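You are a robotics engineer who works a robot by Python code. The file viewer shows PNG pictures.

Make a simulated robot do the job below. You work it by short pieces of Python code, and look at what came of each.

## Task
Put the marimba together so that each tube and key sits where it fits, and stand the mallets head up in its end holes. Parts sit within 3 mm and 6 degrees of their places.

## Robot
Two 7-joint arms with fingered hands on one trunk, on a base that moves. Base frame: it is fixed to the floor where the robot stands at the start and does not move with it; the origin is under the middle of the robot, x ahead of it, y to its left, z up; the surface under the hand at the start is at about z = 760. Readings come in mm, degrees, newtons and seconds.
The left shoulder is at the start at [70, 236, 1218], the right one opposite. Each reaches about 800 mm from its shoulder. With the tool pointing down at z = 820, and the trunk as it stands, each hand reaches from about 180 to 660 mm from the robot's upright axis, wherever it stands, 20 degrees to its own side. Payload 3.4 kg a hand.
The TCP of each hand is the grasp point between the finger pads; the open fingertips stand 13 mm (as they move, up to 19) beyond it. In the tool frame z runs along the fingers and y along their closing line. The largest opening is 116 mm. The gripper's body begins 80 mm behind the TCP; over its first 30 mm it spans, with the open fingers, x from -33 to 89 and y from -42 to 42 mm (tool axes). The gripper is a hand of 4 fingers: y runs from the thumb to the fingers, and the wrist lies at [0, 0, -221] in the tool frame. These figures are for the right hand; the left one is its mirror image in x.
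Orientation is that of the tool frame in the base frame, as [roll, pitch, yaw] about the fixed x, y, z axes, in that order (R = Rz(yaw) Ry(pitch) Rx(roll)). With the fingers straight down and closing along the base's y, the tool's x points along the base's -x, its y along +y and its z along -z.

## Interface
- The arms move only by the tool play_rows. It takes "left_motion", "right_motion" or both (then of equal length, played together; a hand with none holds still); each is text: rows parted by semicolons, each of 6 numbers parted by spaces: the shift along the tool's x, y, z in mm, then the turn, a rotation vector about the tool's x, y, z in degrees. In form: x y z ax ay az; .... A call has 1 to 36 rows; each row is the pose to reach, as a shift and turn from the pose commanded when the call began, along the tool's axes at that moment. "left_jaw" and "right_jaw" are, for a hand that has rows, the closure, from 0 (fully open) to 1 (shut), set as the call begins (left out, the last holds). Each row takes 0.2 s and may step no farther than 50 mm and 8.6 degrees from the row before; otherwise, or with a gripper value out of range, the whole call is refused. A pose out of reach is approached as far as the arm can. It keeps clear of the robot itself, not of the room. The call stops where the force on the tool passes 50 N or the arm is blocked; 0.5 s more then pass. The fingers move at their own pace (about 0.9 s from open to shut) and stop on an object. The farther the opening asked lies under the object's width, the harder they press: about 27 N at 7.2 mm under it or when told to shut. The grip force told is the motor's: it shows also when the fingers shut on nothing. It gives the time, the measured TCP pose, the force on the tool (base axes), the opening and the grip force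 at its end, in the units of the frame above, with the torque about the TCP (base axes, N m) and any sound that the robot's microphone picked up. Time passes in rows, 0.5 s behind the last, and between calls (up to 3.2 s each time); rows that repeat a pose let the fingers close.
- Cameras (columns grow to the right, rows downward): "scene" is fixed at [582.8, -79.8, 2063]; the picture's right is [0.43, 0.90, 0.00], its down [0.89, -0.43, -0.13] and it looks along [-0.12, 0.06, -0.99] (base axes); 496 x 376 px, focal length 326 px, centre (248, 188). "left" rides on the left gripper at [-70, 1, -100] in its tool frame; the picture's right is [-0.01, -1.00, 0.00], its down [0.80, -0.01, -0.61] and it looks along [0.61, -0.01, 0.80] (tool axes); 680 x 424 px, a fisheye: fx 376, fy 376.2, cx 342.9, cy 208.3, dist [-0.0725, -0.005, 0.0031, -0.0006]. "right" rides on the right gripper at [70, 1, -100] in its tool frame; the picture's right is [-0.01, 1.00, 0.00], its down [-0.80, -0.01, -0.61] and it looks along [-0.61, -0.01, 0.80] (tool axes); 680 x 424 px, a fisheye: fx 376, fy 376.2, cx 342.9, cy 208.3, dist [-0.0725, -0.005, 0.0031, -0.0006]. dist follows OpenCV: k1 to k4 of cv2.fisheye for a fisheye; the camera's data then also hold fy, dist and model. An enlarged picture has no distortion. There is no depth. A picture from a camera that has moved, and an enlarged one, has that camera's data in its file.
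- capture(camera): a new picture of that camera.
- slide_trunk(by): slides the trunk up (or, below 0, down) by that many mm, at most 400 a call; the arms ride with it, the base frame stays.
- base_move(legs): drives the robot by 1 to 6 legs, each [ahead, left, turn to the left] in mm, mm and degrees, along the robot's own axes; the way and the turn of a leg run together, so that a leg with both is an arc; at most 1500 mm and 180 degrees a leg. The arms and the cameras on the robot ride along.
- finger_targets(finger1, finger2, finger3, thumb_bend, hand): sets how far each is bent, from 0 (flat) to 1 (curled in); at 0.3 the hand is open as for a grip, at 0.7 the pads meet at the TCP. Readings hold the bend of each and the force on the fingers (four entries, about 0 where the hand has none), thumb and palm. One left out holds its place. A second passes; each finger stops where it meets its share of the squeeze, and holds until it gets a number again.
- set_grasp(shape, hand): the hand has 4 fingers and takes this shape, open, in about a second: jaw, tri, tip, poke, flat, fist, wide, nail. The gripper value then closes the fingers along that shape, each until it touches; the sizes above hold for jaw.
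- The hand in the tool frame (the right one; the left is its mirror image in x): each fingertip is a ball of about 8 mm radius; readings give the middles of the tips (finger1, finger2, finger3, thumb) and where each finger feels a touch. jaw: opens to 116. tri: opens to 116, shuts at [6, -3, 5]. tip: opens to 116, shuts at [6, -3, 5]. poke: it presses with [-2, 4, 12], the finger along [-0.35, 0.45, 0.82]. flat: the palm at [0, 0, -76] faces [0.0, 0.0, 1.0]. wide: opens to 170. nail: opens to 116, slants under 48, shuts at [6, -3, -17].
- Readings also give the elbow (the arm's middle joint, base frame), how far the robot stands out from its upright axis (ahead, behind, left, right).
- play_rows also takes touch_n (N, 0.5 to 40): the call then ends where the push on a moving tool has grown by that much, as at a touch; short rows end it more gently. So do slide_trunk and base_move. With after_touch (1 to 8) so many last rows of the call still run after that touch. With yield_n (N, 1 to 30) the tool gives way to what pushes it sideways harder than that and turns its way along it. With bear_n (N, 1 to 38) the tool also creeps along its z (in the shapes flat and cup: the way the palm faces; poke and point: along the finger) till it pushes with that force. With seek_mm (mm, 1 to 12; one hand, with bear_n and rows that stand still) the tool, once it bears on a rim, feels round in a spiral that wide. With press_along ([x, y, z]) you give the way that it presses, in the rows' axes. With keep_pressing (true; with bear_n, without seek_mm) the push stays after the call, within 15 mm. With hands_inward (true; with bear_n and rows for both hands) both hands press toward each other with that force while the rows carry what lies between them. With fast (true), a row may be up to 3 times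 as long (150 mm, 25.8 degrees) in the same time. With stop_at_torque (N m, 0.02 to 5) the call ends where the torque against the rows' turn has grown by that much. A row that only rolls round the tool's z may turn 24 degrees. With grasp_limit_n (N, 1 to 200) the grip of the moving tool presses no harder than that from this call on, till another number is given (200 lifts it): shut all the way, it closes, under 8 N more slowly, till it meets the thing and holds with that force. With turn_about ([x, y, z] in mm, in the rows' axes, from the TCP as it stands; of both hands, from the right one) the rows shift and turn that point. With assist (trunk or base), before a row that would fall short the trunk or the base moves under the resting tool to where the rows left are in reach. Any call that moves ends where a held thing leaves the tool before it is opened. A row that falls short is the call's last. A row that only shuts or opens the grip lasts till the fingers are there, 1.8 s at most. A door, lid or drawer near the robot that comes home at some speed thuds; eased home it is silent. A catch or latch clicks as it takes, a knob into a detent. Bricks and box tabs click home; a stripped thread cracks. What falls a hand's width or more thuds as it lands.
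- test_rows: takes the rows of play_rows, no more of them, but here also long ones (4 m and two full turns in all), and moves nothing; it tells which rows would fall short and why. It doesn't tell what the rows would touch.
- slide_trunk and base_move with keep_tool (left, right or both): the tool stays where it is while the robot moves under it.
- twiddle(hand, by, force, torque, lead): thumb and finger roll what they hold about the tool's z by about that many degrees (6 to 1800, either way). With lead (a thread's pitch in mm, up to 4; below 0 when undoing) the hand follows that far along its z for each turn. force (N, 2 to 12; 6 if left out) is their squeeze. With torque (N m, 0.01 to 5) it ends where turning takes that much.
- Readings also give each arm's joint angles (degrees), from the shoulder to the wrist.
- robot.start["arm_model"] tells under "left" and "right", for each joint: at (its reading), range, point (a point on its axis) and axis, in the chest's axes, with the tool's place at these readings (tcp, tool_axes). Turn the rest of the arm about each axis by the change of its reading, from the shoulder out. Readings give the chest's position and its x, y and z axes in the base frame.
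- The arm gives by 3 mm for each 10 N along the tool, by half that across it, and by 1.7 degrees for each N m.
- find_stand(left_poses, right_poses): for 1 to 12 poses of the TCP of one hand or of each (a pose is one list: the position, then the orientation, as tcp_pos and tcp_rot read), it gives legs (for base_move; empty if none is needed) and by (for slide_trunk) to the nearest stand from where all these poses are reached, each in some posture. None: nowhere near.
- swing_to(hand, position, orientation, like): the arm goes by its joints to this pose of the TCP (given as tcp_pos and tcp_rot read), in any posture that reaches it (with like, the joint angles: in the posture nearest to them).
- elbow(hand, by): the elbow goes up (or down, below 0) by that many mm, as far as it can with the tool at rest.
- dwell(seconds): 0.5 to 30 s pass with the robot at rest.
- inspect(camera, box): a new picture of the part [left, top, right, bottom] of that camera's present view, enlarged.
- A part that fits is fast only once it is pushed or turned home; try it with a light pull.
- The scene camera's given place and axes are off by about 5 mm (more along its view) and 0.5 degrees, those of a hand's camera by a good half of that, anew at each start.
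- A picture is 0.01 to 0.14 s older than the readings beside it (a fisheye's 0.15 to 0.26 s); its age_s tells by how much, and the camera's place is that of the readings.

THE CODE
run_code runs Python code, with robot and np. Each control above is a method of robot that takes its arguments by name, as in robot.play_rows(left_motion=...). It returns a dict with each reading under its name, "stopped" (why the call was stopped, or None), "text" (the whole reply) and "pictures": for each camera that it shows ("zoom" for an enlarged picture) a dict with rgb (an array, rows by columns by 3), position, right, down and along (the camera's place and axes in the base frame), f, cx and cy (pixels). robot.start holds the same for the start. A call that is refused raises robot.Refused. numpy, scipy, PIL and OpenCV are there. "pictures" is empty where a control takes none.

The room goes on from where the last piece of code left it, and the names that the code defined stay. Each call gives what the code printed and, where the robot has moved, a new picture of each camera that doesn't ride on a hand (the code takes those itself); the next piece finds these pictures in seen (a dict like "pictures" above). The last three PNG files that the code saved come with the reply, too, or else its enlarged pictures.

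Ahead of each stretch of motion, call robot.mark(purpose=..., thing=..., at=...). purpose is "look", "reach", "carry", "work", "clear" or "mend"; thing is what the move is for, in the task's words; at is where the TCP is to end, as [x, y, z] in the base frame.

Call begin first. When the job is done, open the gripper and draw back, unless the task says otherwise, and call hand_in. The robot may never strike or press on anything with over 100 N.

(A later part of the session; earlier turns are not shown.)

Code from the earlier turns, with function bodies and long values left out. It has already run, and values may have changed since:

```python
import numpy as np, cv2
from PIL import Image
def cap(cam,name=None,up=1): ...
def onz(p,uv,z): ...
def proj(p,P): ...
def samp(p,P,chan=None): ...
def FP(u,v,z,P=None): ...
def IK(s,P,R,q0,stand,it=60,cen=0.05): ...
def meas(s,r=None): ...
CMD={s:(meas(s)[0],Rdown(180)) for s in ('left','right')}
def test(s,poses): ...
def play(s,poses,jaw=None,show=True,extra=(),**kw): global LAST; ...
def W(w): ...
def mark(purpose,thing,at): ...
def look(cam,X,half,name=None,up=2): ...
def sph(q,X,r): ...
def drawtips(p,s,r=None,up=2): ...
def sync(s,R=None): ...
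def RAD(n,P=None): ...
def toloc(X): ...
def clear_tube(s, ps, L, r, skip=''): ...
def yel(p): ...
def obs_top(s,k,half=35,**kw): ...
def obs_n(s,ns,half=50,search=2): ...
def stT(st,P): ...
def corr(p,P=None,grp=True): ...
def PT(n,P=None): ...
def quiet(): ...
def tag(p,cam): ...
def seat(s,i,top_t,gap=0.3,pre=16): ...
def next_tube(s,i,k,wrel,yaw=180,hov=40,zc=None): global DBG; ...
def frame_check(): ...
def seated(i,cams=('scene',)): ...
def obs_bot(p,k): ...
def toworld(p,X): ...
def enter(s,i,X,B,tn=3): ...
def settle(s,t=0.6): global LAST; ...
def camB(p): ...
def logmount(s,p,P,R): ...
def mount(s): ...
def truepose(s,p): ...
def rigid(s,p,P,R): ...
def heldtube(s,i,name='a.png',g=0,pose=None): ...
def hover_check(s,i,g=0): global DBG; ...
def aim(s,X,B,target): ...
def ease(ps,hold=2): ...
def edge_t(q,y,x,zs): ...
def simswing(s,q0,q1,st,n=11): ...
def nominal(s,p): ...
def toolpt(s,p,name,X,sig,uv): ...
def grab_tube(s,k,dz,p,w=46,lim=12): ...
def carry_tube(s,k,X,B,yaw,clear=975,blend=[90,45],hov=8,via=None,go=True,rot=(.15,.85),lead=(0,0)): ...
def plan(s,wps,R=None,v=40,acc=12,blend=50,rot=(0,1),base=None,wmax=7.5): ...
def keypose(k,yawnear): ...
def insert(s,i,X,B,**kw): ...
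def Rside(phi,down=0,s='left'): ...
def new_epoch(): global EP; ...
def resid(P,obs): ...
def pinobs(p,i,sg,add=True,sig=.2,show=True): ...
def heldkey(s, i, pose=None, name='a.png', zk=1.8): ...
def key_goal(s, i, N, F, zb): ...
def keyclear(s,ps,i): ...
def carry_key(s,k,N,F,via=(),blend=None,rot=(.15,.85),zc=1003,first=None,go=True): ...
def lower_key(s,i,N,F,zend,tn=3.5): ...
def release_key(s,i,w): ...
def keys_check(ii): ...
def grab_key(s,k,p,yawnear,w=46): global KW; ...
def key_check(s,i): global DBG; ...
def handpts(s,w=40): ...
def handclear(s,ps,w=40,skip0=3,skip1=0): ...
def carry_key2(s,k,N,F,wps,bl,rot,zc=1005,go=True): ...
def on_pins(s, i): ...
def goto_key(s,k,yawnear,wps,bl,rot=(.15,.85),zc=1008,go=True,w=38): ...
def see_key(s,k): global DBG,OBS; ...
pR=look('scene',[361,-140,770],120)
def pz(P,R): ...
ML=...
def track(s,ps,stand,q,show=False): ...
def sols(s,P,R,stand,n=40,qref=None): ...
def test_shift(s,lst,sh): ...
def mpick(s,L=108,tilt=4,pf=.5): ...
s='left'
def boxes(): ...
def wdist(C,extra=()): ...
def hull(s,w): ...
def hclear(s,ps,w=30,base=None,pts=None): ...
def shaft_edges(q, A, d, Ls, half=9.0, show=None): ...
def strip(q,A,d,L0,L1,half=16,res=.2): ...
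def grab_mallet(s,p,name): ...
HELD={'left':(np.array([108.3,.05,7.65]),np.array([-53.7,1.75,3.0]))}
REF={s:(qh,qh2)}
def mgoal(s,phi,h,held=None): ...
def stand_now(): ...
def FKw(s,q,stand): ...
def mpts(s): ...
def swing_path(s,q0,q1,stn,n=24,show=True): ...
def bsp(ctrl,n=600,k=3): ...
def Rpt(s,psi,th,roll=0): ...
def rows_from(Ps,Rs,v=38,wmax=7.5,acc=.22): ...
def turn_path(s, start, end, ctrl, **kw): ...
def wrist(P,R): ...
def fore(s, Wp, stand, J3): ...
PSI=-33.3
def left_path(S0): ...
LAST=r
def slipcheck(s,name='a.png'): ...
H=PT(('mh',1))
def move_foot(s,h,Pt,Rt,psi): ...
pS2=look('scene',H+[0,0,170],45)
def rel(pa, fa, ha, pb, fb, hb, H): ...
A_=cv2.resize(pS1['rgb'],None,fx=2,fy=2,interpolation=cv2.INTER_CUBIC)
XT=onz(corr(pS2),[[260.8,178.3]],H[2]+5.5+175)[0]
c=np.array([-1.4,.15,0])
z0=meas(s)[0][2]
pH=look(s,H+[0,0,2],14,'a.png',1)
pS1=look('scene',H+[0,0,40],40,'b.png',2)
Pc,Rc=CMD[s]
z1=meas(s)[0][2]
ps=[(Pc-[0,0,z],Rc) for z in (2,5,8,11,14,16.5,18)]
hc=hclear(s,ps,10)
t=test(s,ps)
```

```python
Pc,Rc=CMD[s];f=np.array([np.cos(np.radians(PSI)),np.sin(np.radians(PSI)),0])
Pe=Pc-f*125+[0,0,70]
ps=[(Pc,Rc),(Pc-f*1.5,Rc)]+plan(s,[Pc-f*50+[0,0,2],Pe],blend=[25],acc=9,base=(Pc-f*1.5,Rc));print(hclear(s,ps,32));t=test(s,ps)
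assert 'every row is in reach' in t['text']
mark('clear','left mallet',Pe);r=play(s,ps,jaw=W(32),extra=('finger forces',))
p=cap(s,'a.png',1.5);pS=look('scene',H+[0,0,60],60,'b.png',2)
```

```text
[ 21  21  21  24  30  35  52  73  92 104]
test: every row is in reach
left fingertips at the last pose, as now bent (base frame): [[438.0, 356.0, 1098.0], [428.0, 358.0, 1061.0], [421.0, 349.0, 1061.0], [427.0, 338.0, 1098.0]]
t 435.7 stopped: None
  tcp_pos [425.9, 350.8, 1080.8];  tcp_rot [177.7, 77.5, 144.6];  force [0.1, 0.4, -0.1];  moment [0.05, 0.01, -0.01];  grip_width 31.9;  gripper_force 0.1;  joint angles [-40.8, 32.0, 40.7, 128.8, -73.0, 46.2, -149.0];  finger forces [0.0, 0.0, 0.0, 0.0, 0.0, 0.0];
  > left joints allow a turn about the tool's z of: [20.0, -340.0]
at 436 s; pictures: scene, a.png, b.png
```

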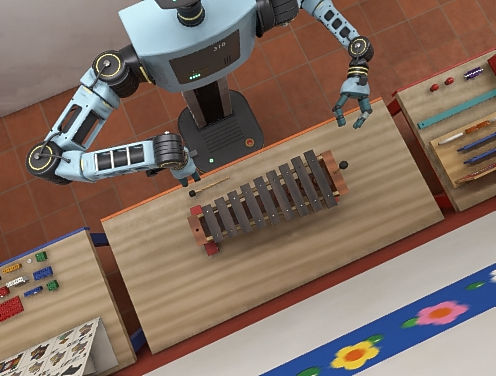

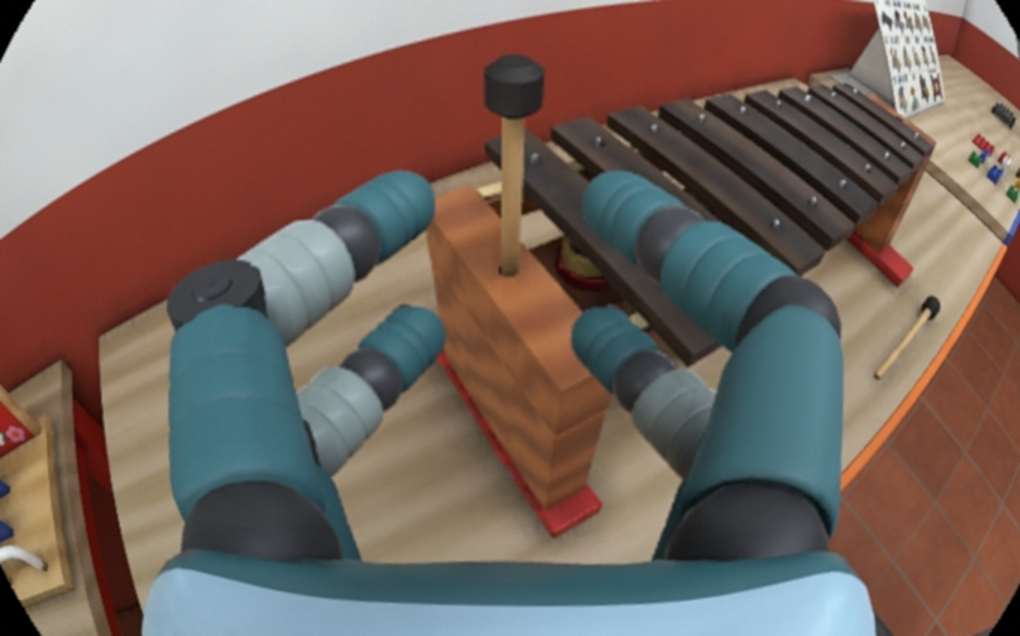

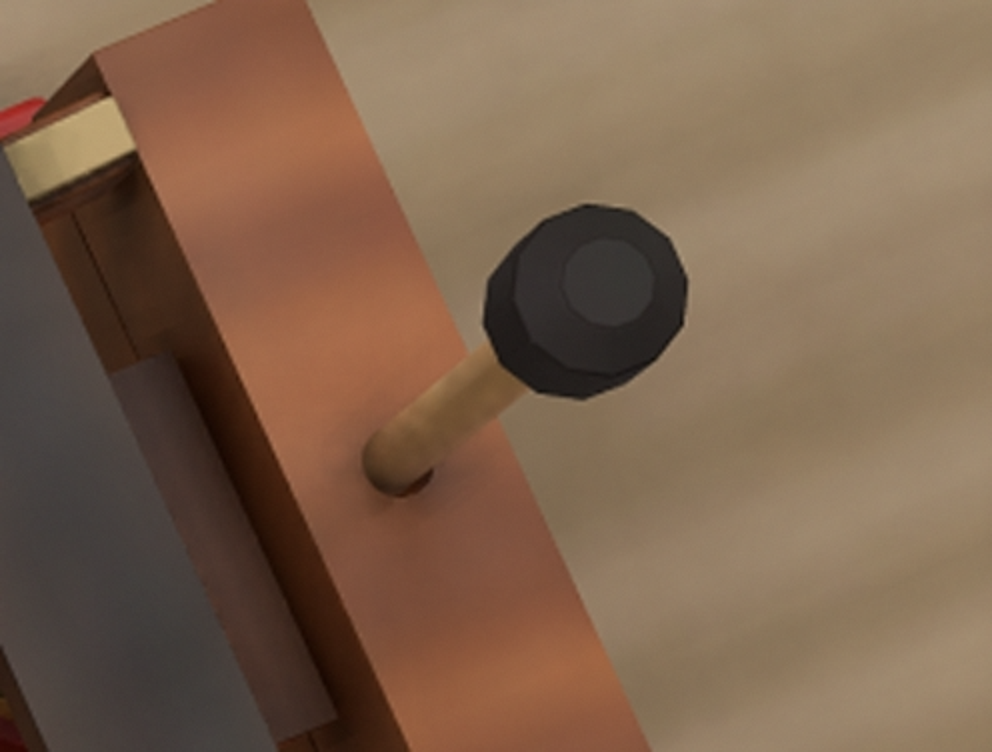

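```python
pT=look('left',H+[0,0,122],25)
print('head top L',(onz(corr(pS),[[304.3,140.8]],H[2]+130)[0]-H).round(2))
s='right'
def mpick(s,L=108,tilt=0,pf=1,zs=4.3):
    Ft,Hd=ML[s];d0=(Hd-Ft)/np.linalg.norm(Hd-Ft);d=d0*[1,1,pf];d/=np.linalg.norm(d)
    x=d if s=='right' else -d
    z=np.array([np.sin(np.radians(tilt)),0,-np.cos(np.radians(tilt))]);z=z-x*(z@x);z/=np.linalg.norm(z)
    return Ft+L*d0-zs*z,np.array([x,np.cross(z,x),z]).T
P,R=mpick(s);print(P.round(1));sync(s,meas(s)[1])
ps=ease(plan(s,[P-R[:,2]*80,P-R[:,2]*20],R=R,blend=[30],acc=11));hc=hclear(s,ps+[(P,R)],36);print(hc);t=test(s,ps+[(P,R)])
assert hc.min()>=12 and 'every row is in reach' in t['text']
mark('reach','right mallet',P);r=play(s,ps,jaw=W(24),extra=('fingertips',))
Ft,Hd=ML[s];d=(Hd-Ft)/np.linalg.norm(Hd-Ft)
p=look(s,Ft+d*100,75,'a.png',1);q=corr(p);logmount(s,p,*meas(s));Pt,Rt=truepose(s,p);print((Pt-CMD[s][0]).round(2))
for e in shaft_edges(q,Ft,d,np.arange(10,146,15)): print(np.round(e[:4],2),e[4].round(2))
Image.fromarray(np.vstack([strip(q,Ft,d,-15,185),strip(corr(pR),Ft,d,-15,185)])).save('b.png')
```

```text
head top L [ -4.79  -1.8  130.  ]
[ 359.8 -163.4  775.1]
[142 127 105  78  55  37  23  21  20  27  18  15  14  14  14  14  12]
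test: every row is in reach
right fingertips at the last pose, as now bent (base frame): [[333.0, -180.0, 770.0], [334.0, -143.0, 768.0], [386.0, -144.0, 768.0], [385.0, -182.0, 770.0]]
t 438.9 stopped: None
  tcp_pos [359.4, -160.5, 793.7];  tcp_rot [-179.9, -2.6, -91.3];  force [-0.7, 0.1, -1.0];  moment [0.0, 0.02, -0.03];  grip_width 23.3;  gripper_force 0.0;  joint angles [60.1, 47.9, -103.1, 109.5, -124.4, 68.1, 73.1];  fingertips [[19.4, 19.8, 4.8], [-19.2, 20.5, 4.7], [-18.6, -20.5, 4.9], [19.2, -20.2, 5.1]];
  > right joints allow a turn about the tool's z of: [140.0, -260.0]
[-0.39  2.28 -0.7 ]
[10.    0.3   9.96  7.21] [362.37 -65.79 765.99]
[25.    0.52 10.48  7.04] [362.24 -80.78 766.72]
[40.    0.72 10.64  8.69] [362.09 -95.76 767.46]
[55.    0.7  10.6   7.26] [ 361.72 -110.74  768.19]
[70.    0.96 10.32  8.93] [ 361.64 -125.72  768.92]
[85.    1.1  10.28 10.71] [ 361.43 -140.7   769.65]
[100.     1.14  10.36  10.64] [ 361.12 -155.68  770.39]
[115.     1.28  10.24  10.96] [ 360.91 -170.66  771.12]
[130.     1.48  10.08   8.89] [ 360.76 -185.64  771.85]
[145.     1.3   10.68  11.97] [ 360.23 -200.62  772.59]
at 439 s; pictures: scene, a.png, b.png
```

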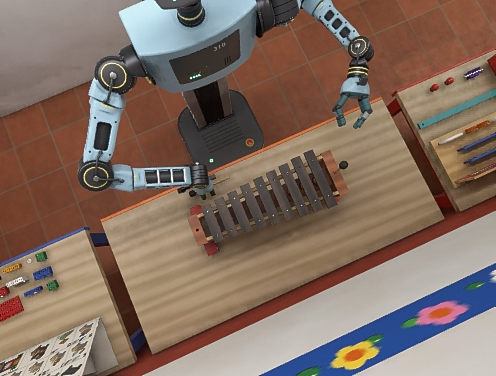

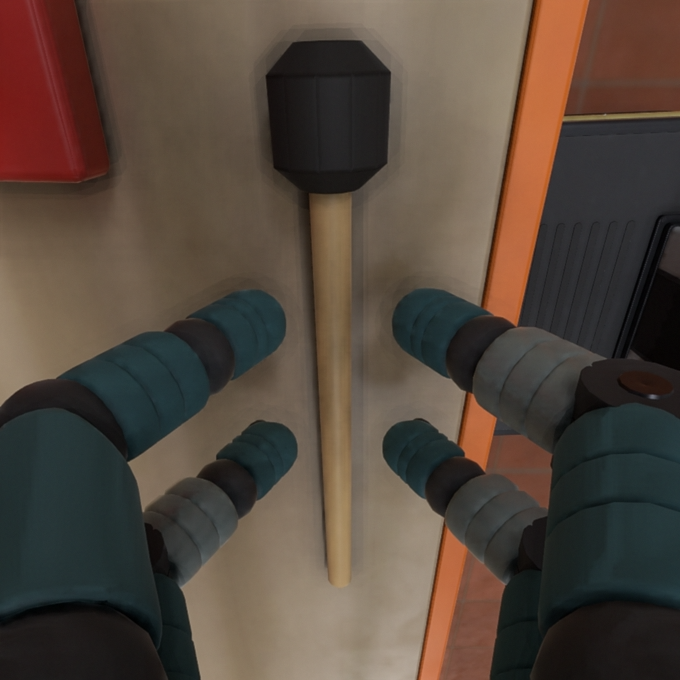

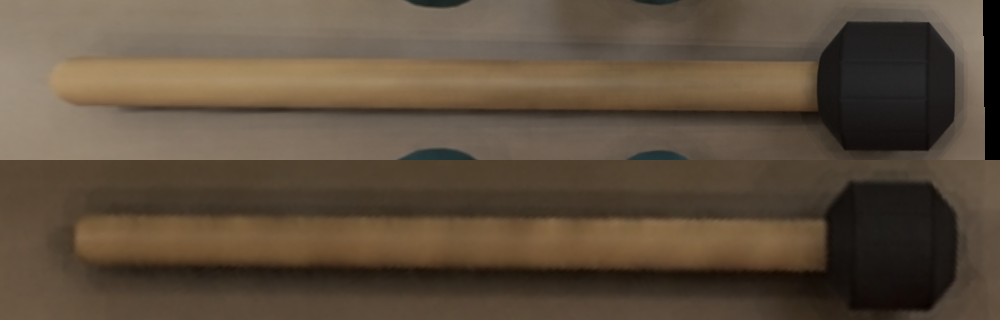

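```python
ML['right']=(Ft+[.25,0,0],Hd+[1.55,0,0]);Ft,Hd=ML[s];d=(Hd-Ft)/np.linalg.norm(Hd-Ft)
r,G,Rg=grab_mallet(s,p,'right mallet')
p2=look(s,G,75);Pt,Rt=truepose(s,p2)
E=shaft_edges(corr(p2),Ft,d,[20,50,89,127,142])
for e in E: print(np.round(e[:4],2),(Rt.T@(e[4]-Pt)).round(2))
print(r[s+'_fingertips'],(Pt-CMD[s][0]).round(2))
Image.fromarray(p2['rgb']).save('a.png')
```

```text
at [-1.2  -1.05 -0.27] stopped in row 7 (right hand): the force on the tool changed by as much as was asked; the commanded pose now lies on the row's line, as far along as the tool got [0.4, 0.5, -0.1] [0.1, 0.5, 0.6, 0.0, 0.0, 0.1]
[20.    0.36 10.56  5.01] [-89.58  -0.17   5.22]
[50.    0.36 10.72  5.81] [-59.58  -0.15   5.11]
[89.    0.4  10.16  8.12] [-20.58  -0.17   4.97]
[127.     0.44  10.48   6.65] [17.42 -0.19  4.83]
[142.     0.24  10.8    8.88] [3.242e+01 2.000e-02 4.770e+00]
[[19.4, 19.8, 4.8], [-19.2, 20.5, 4.7], [-18.6, -20.5, 4.9], [19.2, -20.2, 5.1]] [ 1.41 -0.52  0.94]
at 441 s; pictures: scene, a.png
```

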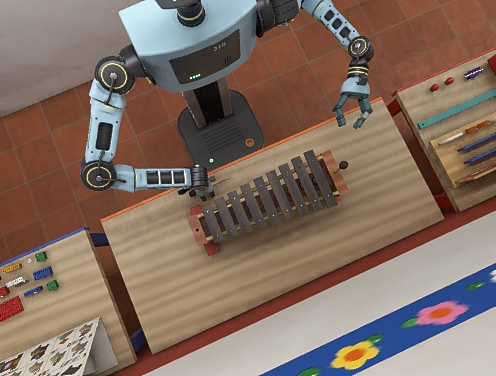

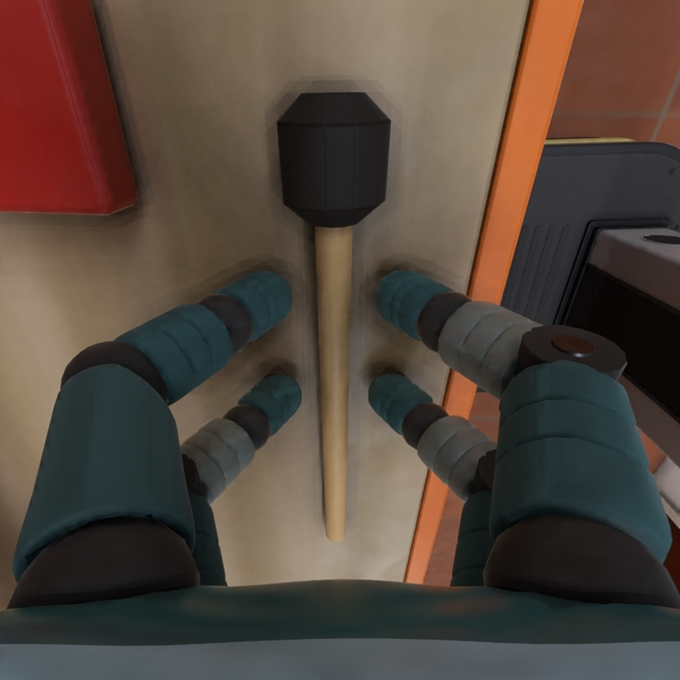

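```python
r=play(s,[CMD[s]]*5,jaw=1.0,grasp_limit_n=8,extra=('fingertips','finger forces'));print(r.get(s+'_touch'))
p2=look(s,G,75);Pt,Rt=truepose(s,p2)
E=shaft_edges(corr(p2),Ft,d,[15,30,50,70,108,143])
for e in E: print(np.round(e[:4],2),(Rt.T@(e[4]-Pt)).round(2))
Image.fromarray(p2['rgb']).save('a.png')
```

```text
t 443.7 stopped: None
  tcp_pos [359.4, -164.3, 774.8];  tcp_rot [180.0, -2.8, -90.8];  force [0.3, 0.6, 0.3];  moment [-0.04, 0.02, -0.01];  grip_width 4.7;  gripper_force 8.3;  joint angles [58.3, 46.9, -103.6, 106.1, -125.5, 65.6, 71.6];  fingertips [[18.2, 10.5, 5.0], [-18.9, 11.1, 4.6], [-19.8, -10.2, 4.0], [19.6, -10.2, 4.7]];  finger forces [7.4, 7.3, 7.1, 0.1, 7.5, 0.0];
  > right joints allow a turn about the tool's z of: [110.0, -260.0]
[[19.9, 6.8, 3.8], [-19.6, 5.2, 3.9], [-18.7, -5.0, 4.6], [19.8, -3.9, 4.6]]
[15.    0.52 10.64  4.76] [-94.3   -0.67   5.08]
[30.    0.52 10.8   7.32] [-79.3   -0.67   5.04]
[50.    0.16 10.88  5.73] [-59.3   -0.31   4.99]
[70.    0.12 10.64  8.53] [-39.3   -0.27   4.93]
[108.    -0.26  10.12   9.65] [-1.3   0.12  4.83]
[143.    -1.14  10.84   9.  ] [33.7   1.01  4.74]
at 444 s; pictures: scene, a.png
```

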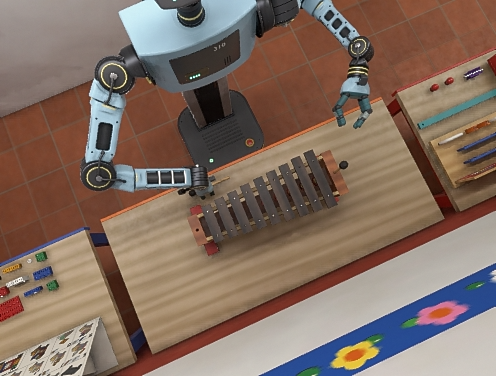

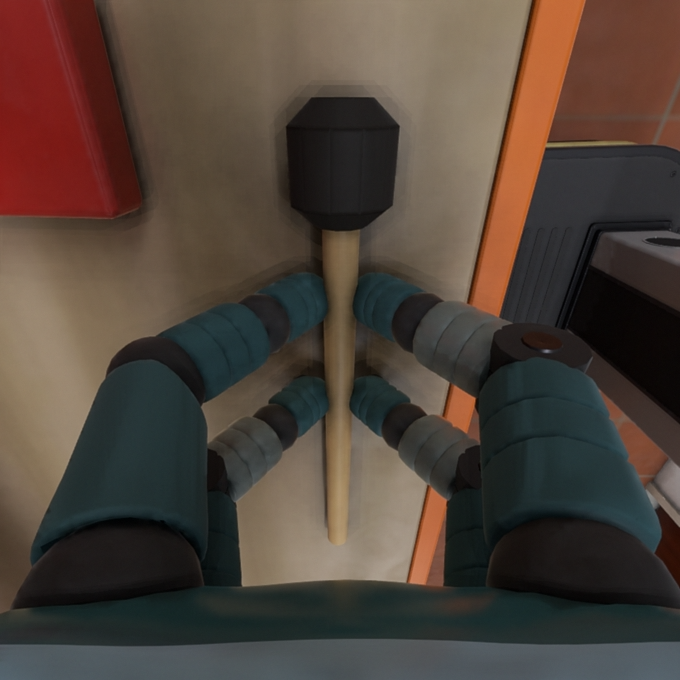

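```python
HELD[s]=(np.array([-109.3,-.95,4.4]),np.array([52.7,1.1,4.2]))
O3=np.zeros(3);REF[s]=(rigid(s,look(s,Pt+Rt@HELD[s][0],16),O3,np.eye(3)),rigid(s,look(s,Pt+Rt@HELD[s][1],24),O3,np.eye(3)))
stn=stand_now();qA=np.array(LAST[s+'_joint angles']);H=PT(('mh',-1));print(stn,H)
for psi in (30,34,38):
    PD,RD=mgoal(s,psi,8);WD=wrist(PD,RD);print(psi,WD.round(),fore(s,WD+[0,0,100],stn,-60))
```

```text
(8.0, 21.8, -0.1, 1262.3) [ 511.13776141 -236.18927826  947.90693631]
30 [ 316. -348. 1065.] (array([ 35.7, -22.9]), array([ 36., 100., 131.]))
34 [ 324. -362. 1065.] (array([ 32.6, -22.7]), array([ 36.,  99., 128.]))
38 [ 333. -375. 1065.] (array([ 29.7, -22.3]), array([ 37.,  99., 125.]))
at 444 s; pictures: 1116_zoom.png, 1118_zoom.png
```

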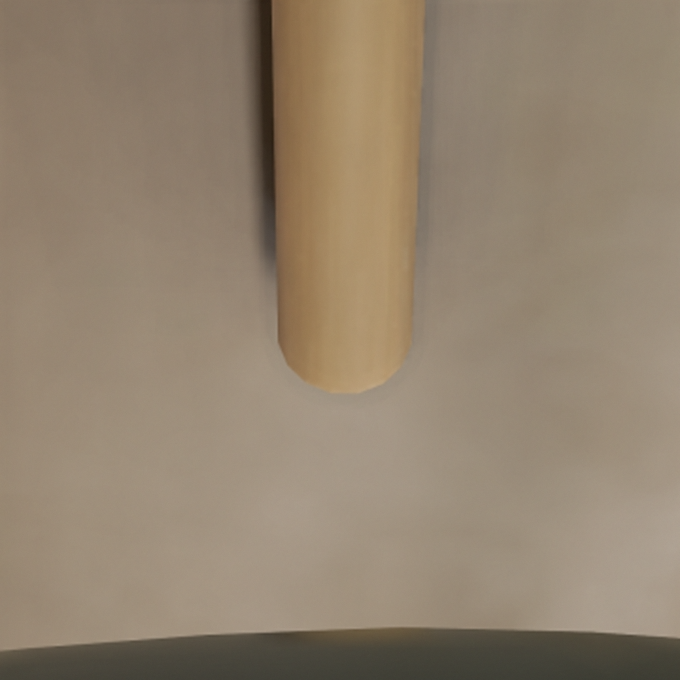

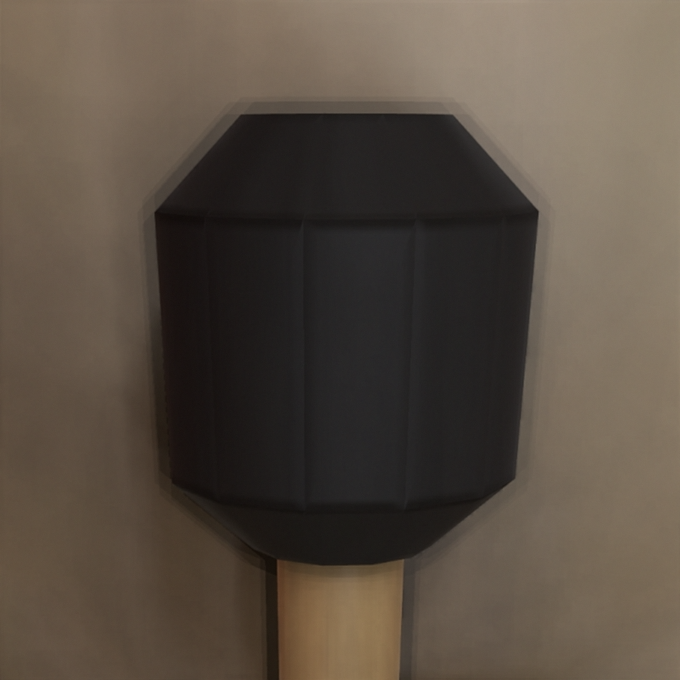

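```python
PSR=33.3;PD,RD=mgoal(s,PSR,8);WD=wrist(PD,RD);WA=wrist(*CMD[s]);print(WA.round())
ctrl=[[*WA,-90.8,0,0],[*(WA+[0,0,45]),-90.8,0,0],[345,-185,1120,-60,0,0],[338,-250,1225,-5,5,0],[330,-345,1248,29,34,0],[*(WD+[0,-2,132]),PSR,66,0],[*(WD+[0,0,58]),PSR,90,0],[*(WD+[0,0,22]),PSR,90,0],[*WD,PSR,90,0]]
ps=ease(turn_path(s,CMD[s],(PD,RD),ctrl,wmax=7.9));print(len(ps))
hc=hclear(s,ps,10);mc=hclear(s,ps,pts=mpts(s));q=qA
for (P,R),a,b in zip(ps,hc,mc):
    q,e,m,el=IK(s,P,R,q,stn,it=6,cen=0);print(P.round(),'foot',(P+R@HELD[s][0]).round(),a,b,q.round().astype(int),round(e,1))
dn=[(PD-[0,0,z],RD) for z in (30,56)];print(hclear(s,dn,10,base=(PD,RD)))
t=test(s,ps[:-4]+dn)
```

```text
[ 360. -153.  996.]
end gaps [-0.1  2.9  0. ] [ 0.  -0.1 -0.7]
34
[ 360. -165.  780.] foot [362. -56. 770.] 13 36 [  59   47 -103  106 -125   67   72] 0.0
[ 359. -165.  793.] foot [360. -56. 783.] 16 36 [  60   48 -103  109 -124   68   71] 0.0
[ 359. -168.  812.] foot [355. -59. 802.] 20 38 [  62   50 -103  112 -123   70   68] 0.0
[ 358. -174.  835.] foot [343. -66. 825.] 29 47 [  65   53 -103  117 -121   72   63] 0.0
[ 356. -182.  858.] foot [328. -76. 847.] 30 63 [  68   56 -103  121 -119   73   56] 0.0
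[ 355. -189.  877.] foot [314. -88. 866.] 29 65 [  71   59 -103  124 -118   74   47] 0.0
[ 354. -197.  894.] foot [ 300. -102.  884.] 30 58 [  73   62 -102  127 -116   75   39] 0.0
[ 353. -205.  910.] foot [ 288. -118.  900.] 30 52 [  75   65 -102  129 -114   76   30] 0.0
[ 354. -213.  926.] foot [ 277. -136.  915.] 31 45 [  78   68 -102  131 -112   77   21] 0.0
[ 355. -222.  941.] foot [ 269. -156.  929.] 35 39 [  80   71 -101  133 -111   78   12] 0.0
[ 358. -232.  956.] foot [ 264. -177.  942.] 39 33 [  82   74 -100  134 -109   79    2] 0.0
[ 362. -242.  969.] foot [ 262. -200.  953.] 42 33 [  84   77  -99  135 -108   79   -7] 0.0
[ 367. -252.  982.] foot [ 264. -223.  963.] 47 36 [  85   80  -99  136 -108   79  -17] 0.0
[ 375. -261.  995.] foot [ 270. -246.  971.] 50 45 [  87   83  -98  136 -107   78  -27] 0.0
[ 385. -271. 1006.] foot [ 280. -268.  978.] 53 57 [  88   86  -97  136 -107   76  -37] 0.0
[ 397. -278. 1017.] foot [ 294. -287.  982.] 59 68 [  88   89  -96  136 -107   73  -46] 0.0
[ 411. -283. 1027.] foot [ 312. -302.  984.] 67 79 [  89   91  -95  135 -106   68  -55] 0.0
[ 425. -284. 1038.] foot [ 332. -312.  986.] 78 87 [  89   94  -95  135 -105   62  -63] 0.0
[ 438. -283. 1049.] foot [ 354. -316.  987.] 81 92 [  90   96  -95  134 -104   56  -71] 0.0
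[ 452. -278. 1060.] foot [ 376. -314.  989.] 82 90 [  90   98  -96  133 -102   48  -78] 0.0
[ 464. -271. 1071.] foot [ 399. -306.  990.] 86 80 [  89   99  -97  132 -100   40  -83] 0.0
[ 476. -263. 1082.] foot [ 421. -295.  993.] 93 66 [ 89 100 -99 132 -98  31 -88] 0.0
[ 486. -255. 1092.] foot [ 443. -282.  996.] 102 55 [  88  100 -101  131  -96   21  -92] 0.0
[ 495. -249. 1102.] foot [ 463. -269. 1000.] 106 52 [  88  100 -103  130  -92   11  -99] 0.0
[ 502. -243. 1110.] foot [ 481. -257. 1003.] 110 53 [  93   99 -112  129  -84    1 -109] 2.9
[ 506. -240. 1113.] foot [ 498. -246. 1004.] 116 55 [  98   97 -122  127 -112  -11  -85] 0.0
[ 507. -238. 1104.] foot [ 509. -238.  994.] 109 46 [  98   94 -129  123 -107  -23  -92] 0.0
[ 507. -238. 1083.] foot [ 511. -236.  974.] 89 26 [  96   90 -132  120 -105  -30  -95] 0.0
[ 507. -238. 1070.] foot [ 511. -236.  961.] 77 13 [  95   88 -134  118 -104  -33  -96] 0.0
[ 507. -238. 1067.] foot [ 511. -236.  958.] 74 10 [  95   87 -134  118 -104  -34  -96] 0.0
[ 507. -238. 1066.] foot [ 511. -236.  957.] 73 9 [  94   87 -134  118 -104  -34  -96] 0.0
[ 507. -238. 1065.] foot [ 511. -236.  956.] 72 8 [  94   87 -134  118 -104  -35  -96] 0.0
[ 507. -238. 1065.] foot [ 511. -236.  956.] 72 8 [  94   87 -134  118 -104  -35  -96] 0.0
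[ 507. -238. 1065.] foot [ 511. -236.  956.] 72 8 [  94   87 -134  118 -104  -35  -96] 0.0
[44 25]
test: every row is in reach
right fingertips at the last pose, as now bent (base frame): [[518.0, -244.0, 1029.0], [518.0, -245.0, 991.0], [506.0, -228.0, 991.0], [507.0, -227.0, 1029.0]]
at 444 s; pictures: scene
```

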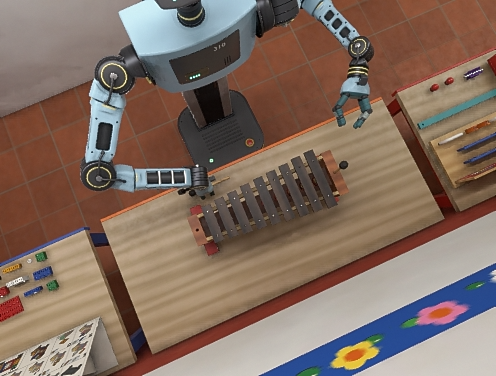

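```python
assert 'every row is in reach' in t['text']
mark('carry','right mallet',PD-[0,0,53])
r=play(s,ps,extra=('fingertips','finger forces','elbow'));print(r.get(s+'_touch'))
pH=look(s,H+[0,0,4],12,'b.png',1);pS1=look('scene',H+[0,0,30],30,'c.png',2)
a,b=slipcheck(s)
```

```text
t 451.4 stopped: None
  tcp_pos [508.2, -239.1, 1065.4];  tcp_rot [90.8, -89.2, 122.5];  force [0.5, 0.0, -0.2];  moment [-0.04, 0.02, 0.01];  grip_width 4.7;  gripper_force 7.8;  joint angles [33.0, 87.9, -71.1, 118.2, -106.4, -32.1, -95.5];  fingertips [[18.7, 11.3, 3.7], [-18.9, 11.1, 4.6], [-19.8, -10.2, 4.0], [19.6, -10.2, 4.7]];  finger forces [7.6, 6.6, 6.6, 0.0, 7.6, 0.0];  elbow [102.0, -488.5, 1237.0];
  > right joints allow a turn about the tool's z of: [260.0, -70.0]
[[19.1, 5.1, 3.7], [-18.6, 4.7, 3.8], [-19.2, -5.0, 5.0], [19.0, -4.0, 4.7]]
at 451 s; pictures: scene, b.png, c.png, a.png
```

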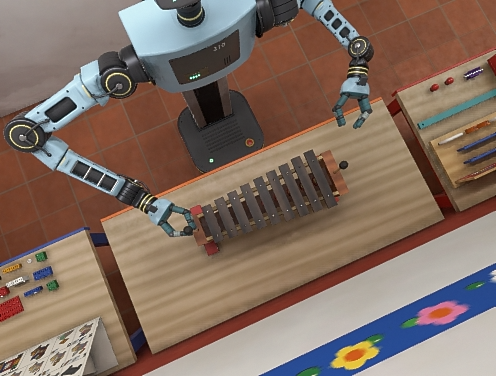

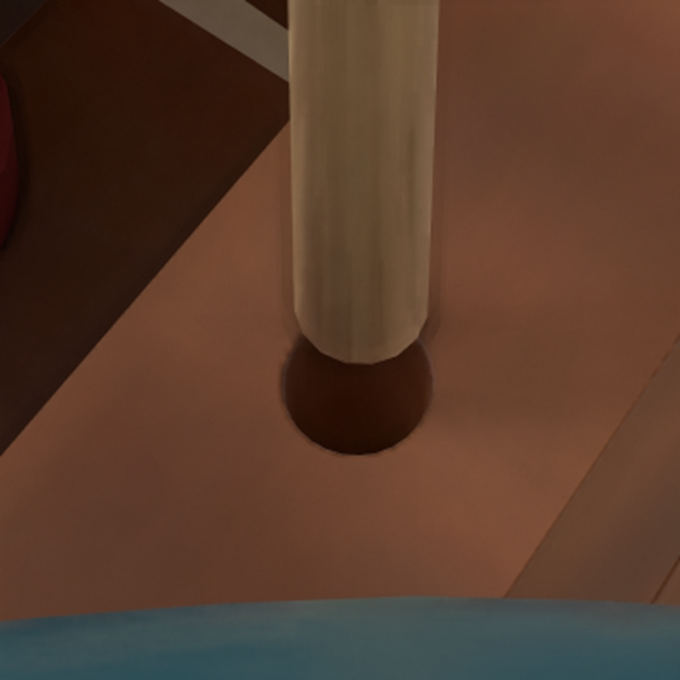

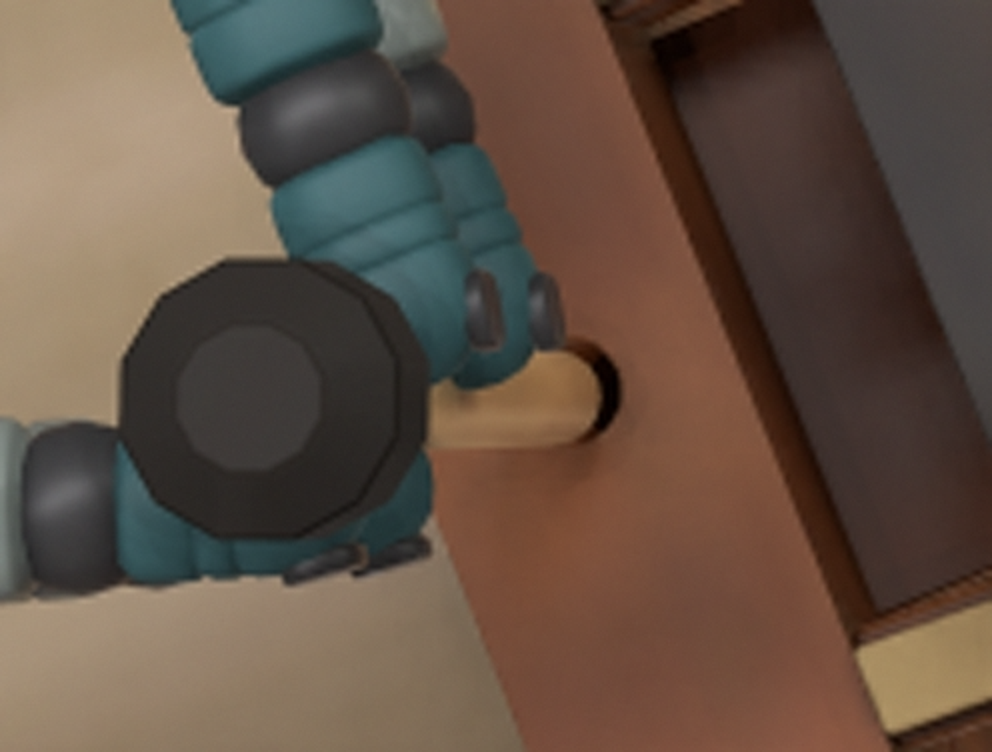

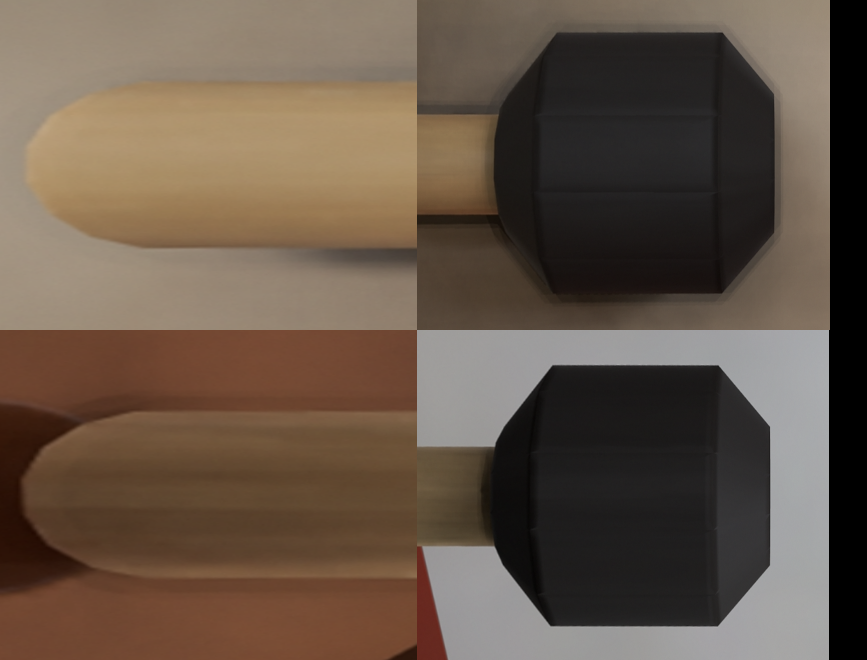

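```python
Xh=proj(corr(pS1),H)[0];print('hole in scene px',(Xh*2+.5).round(1))
D,e=rel(pH,[361.5,305.5],[357.5,388.5],pS1,[276.0,199.5],[284.2,195.8],H);print(D.round(2),e)
Pt,Rt=truepose(s,pH);print('by model',(Pt+Rt@HELD[s][0]-H).round(2))
print('head top',(onz(corr(pS1),[[124.3,198.8]],H[2]+D[2]+175.5)[0]-H).round(2))
```

```text
hole in scene px [568.2 392.1]
 hole seen off by [-0.96 -1.93  0.  ]
 hole seen off by [0.03 0.06 0.  ]
[ 0.56 -0.18 10.89] [0.19640556386839245, 0.1964055638685307]
by model [ 0.95 -0.8   8.3 ]
head top [  0.58   0.75 186.39]
at 451 s; pictures: none, as the robot has not moved
```

```python
Pc,Rc=CMD[s];c=np.array([-.5,.2,0]);z0=meas(s)[0][2]
ps=[(Pc+c*f-[0,0,z],Rc) for f,z in ((.8,1.5),(1,4.5),(1,7),(1,9),(1,11),(1,13),(1,16))]+[(Pc+c-[0,0,z],Rc) for z in (20,25,30,35,40,45,49,52,54.5,56.5,58.5,60.5,62.5)]
hc=hclear(s,ps,10);print(hc);assert hc.min()>10
mark('carry','right mallet',Pc+c-[0,0,56])
r=play(s,ps,touch_n=2.2,extra=('fingertips','finger forces'));print('went down',z0-meas(s)[0][2])
pH=look(s,H+[0,0,2],14,'a.png',1)
```

```text
[71 68 65 63 62 60 57 53 49 44 40 36 32 29 27 25 24 23 23 22]
t 455.8 stopped: stopped in row 19 (right hand): the force on the tool changed by as much as was asked; the commanded pose now lies on the row's line, as far along as the tool got
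  tcp_pos [509.0, -238.0, 1009.2];  tcp_rot [96.2, -89.1, 117.0];  force [-0.9, 0.1, 0.9];  moment [0.02, 0.03, 0.03];  grip_width 5.4;  gripper_force 8.0;  joint angles [29.6, 80.4, -73.6, 109.6, -111.2, -36.7, -95.5];  fingertips [[18.7, 11.3, 3.7], [-18.9, 11.1, 4.6], [-19.8, -10.2, 4.0], [19.6, -10.2, 4.7]];  finger forces [8.4, 6.4, 6.7, 0.1, 8.1, 0.0];
  > right joints allow a turn about the tool's z of: [270.0, -80.0]
  > stopped in row 19 (right hand): the force on the tool changed by as much as was asked; the commanded pose now lies on the row's line, as far along as the tool got
went down 56.200000000000045
at 456 s; pictures: scene, a.png
```

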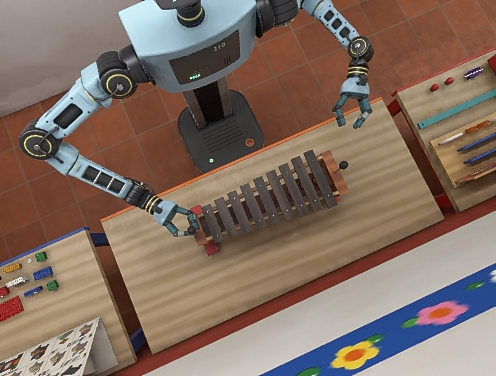

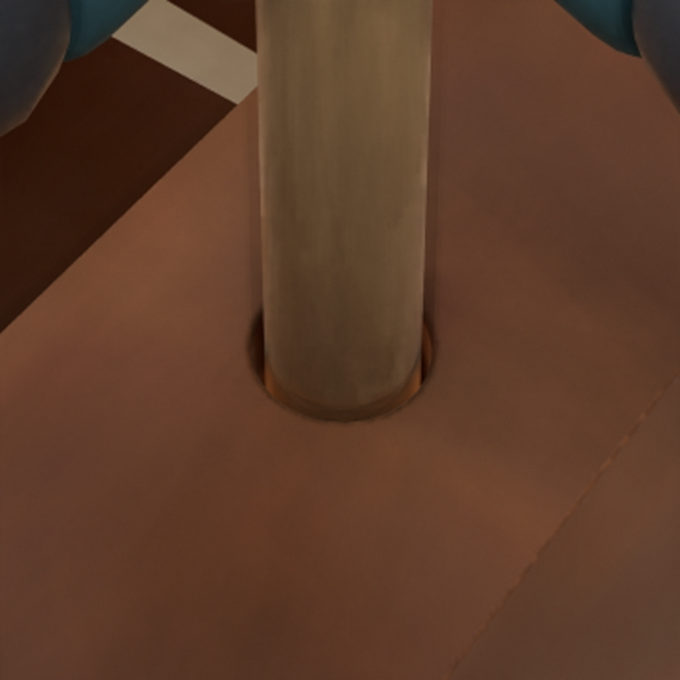

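```python
Pc,Rc=CMD[s];f=np.array([np.cos(np.radians(PSR)),np.sin(np.radians(PSR)),0])
Pe=Pc-f*110+[0,-15,60]
ps=[(Pc,Rc),(Pc-f*1.5,Rc)]+plan(s,[Pc-f*50+[0,0,2],Pe],blend=[25],acc=9,base=(Pc-f*1.5,Rc));print(hclear(s,ps,40));t=test(s,ps)
assert 'every row is in reach' in t['text']
mark('clear','right mallet',Pe);r=play(s,ps,jaw=W(40),extra=('finger forces',))
p=cap(s,'a.png',1.5)
pA=look('scene',FP(-140,0,960),165);pB=look('scene',FP(140,0,960),165)
Image.fromarray(cv2.resize(pA['rgb'],None,fx=2,fy=2,interpolation=cv2.INTER_CUBIC)).save('b.png');Image.fromarray(cv2.resize(pB['rgb'],None,fx=2,fy=2,interpolation=cv2.INTER_CUBIC)).save('c.png')
```

```text
[15 15 16 18 24 34 48 68 86 97]
test: every row is in reach
right fingertips at the last pose, as now bent (base frame): [[425.0, -320.0, 1090.0], [425.0, -320.0, 1052.0], [414.0, -303.0, 1051.0], [414.0, -302.0, 1089.0]]
t 459.1 stopped: None
  tcp_pos [416.2, -312.5, 1070.6];  tcp_rot [96.0, -89.2, 117.3];  force [-0.5, 0.3, 0.1];  moment [-0.02, -0.03, -0.01];  grip_width 39.3;  gripper_force 0.0;  joint angles [23.8, 107.8, -77.6, 122.2, -116.9, -53.1, -84.4];  finger forces [0.0, 0.0, 0.1, 0.0, 0.1, 0.1];
  > right joints allow a turn about the tool's z of: [260.0, -90.0]
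at 459 s; pictures: scene, a.png, b.png, c.png
```

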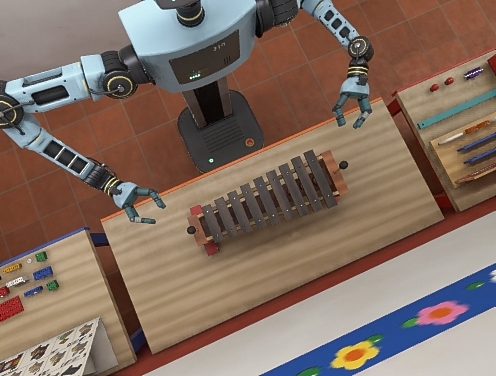

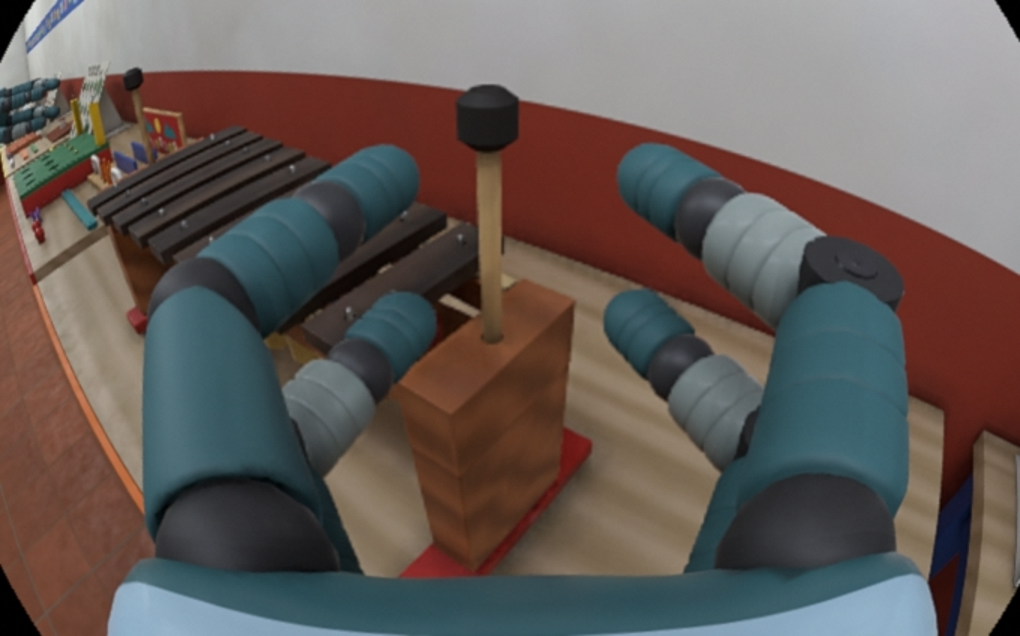

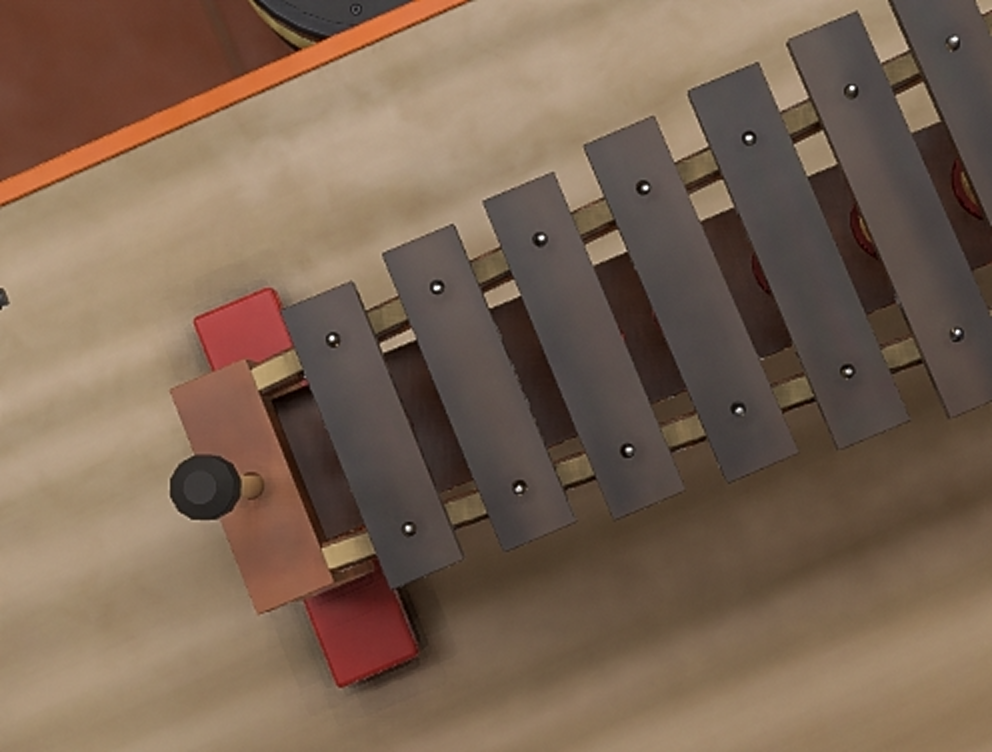

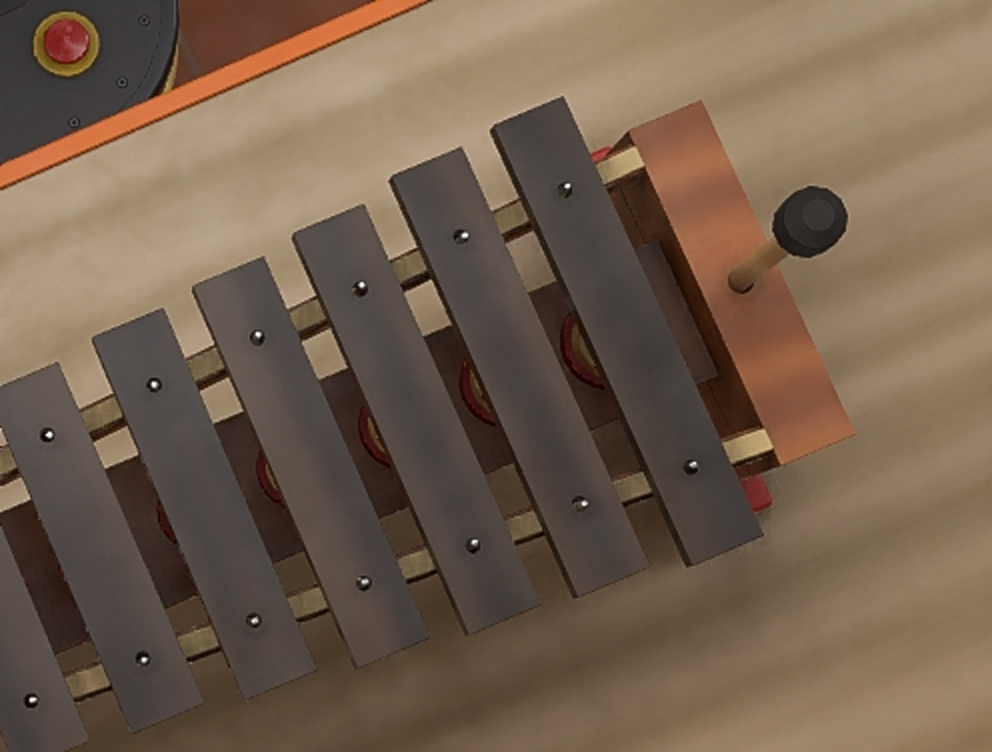

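```python
a=look('left',FP(50,0,960),170);b=look('right',FP(-30,0,960),150)
g=lambda p:np.clip((p['rgb']/255.)**.65*255,0,255).astype(np.uint8)
def overlay(p):
    q=corr(p);im=g(p).copy();im=cv2.resize(im,None,fx=1.5,fy=1.5,interpolation=cv2.INTER_CUBIC)
    for i in range(1,10):
        L=(132+10*(i-1))/2
        for du in (-17.1,17.1):
            for v in (-L,L):
                uv=proj(q,FP(50*(i-5)+du,v,961))[0];cv2.circle(im,(int(uv[0]*1.5+.5),int(uv[1]*1.5+.5)),2,(0,255,0),-1)
    return im
Image.fromarray(overlay(a)).save('a.png');Image.fromarray(overlay(b)).save('b.png')
out=[]
for sg,h in ((1,'left'),(-1,'right')):
    Hh=PT(('mh',sg));T0=Hh+[0,0,130];ps_=look('scene',T0,40);ph_=look(h,T0,22);best=None
    aa=np.radians(np.arange(0,360,10));U=np.c_[np.cos(aa),np.sin(aa),0*aa];gx=np.arange(-7,7.1,.25);Gd=np.array([[x,y,0] for x in gx for y in gx]);q=corr(ps_)
    dd=np.abs(samp(q,T0+Gd[:,None]+U[None]*7.2)-samp(q,T0+Gd[:,None]+U[None]*6.2)).mean(2);Xs=T0+Gd[np.nan_to_num(np.sqrt(np.clip(dd,0,12))).sum(1).argmax()]
    qh=corr(ph_);dr=(Xs-q['position']);dr/=-dr[2];zz=np.arange(-8,8,.25);C=Xs-dr*zz[:,None]
    dd=np.abs(samp(qh,C[:,None]+U[None]*7.3)-samp(qh,C[:,None]+U[None]*6.1)).mean(2);X=C[np.nan_to_num(np.sqrt(np.clip(dd,0,12))).sum(1).argmax()]
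    print(h,'head top - hole',(X-Hh).round(1),'lean about %.1f deg'%np.degrees(np.hypot(*(X-Hh)[:2])/153))
    for p_,q_ in ((ps_,q),(ph_,qh)):
        im=g(p_).copy()
        for uv in proj(q_,X+U*6.7): cv2.circle(im,(int(uv[0]+.5),int(uv[1]+.5)),1,(0,255,0),-1)
        out.append(cv2.resize(im,(400,int(400*im.shape[0]/im.shape[1])))[40:300])
Image.fromarray(np.vstack([np.hstack(out[:2]),np.hstack(out[2:])])).save('c.png')
```

```text
left head top - hole [ -4.7  -0.9 127. ] lean about 1.8 deg
right head top - hole [  0.6   0.  128.5] lean about 0.2 deg
at 459 s; pictures: a.png, b.png, c.png
```

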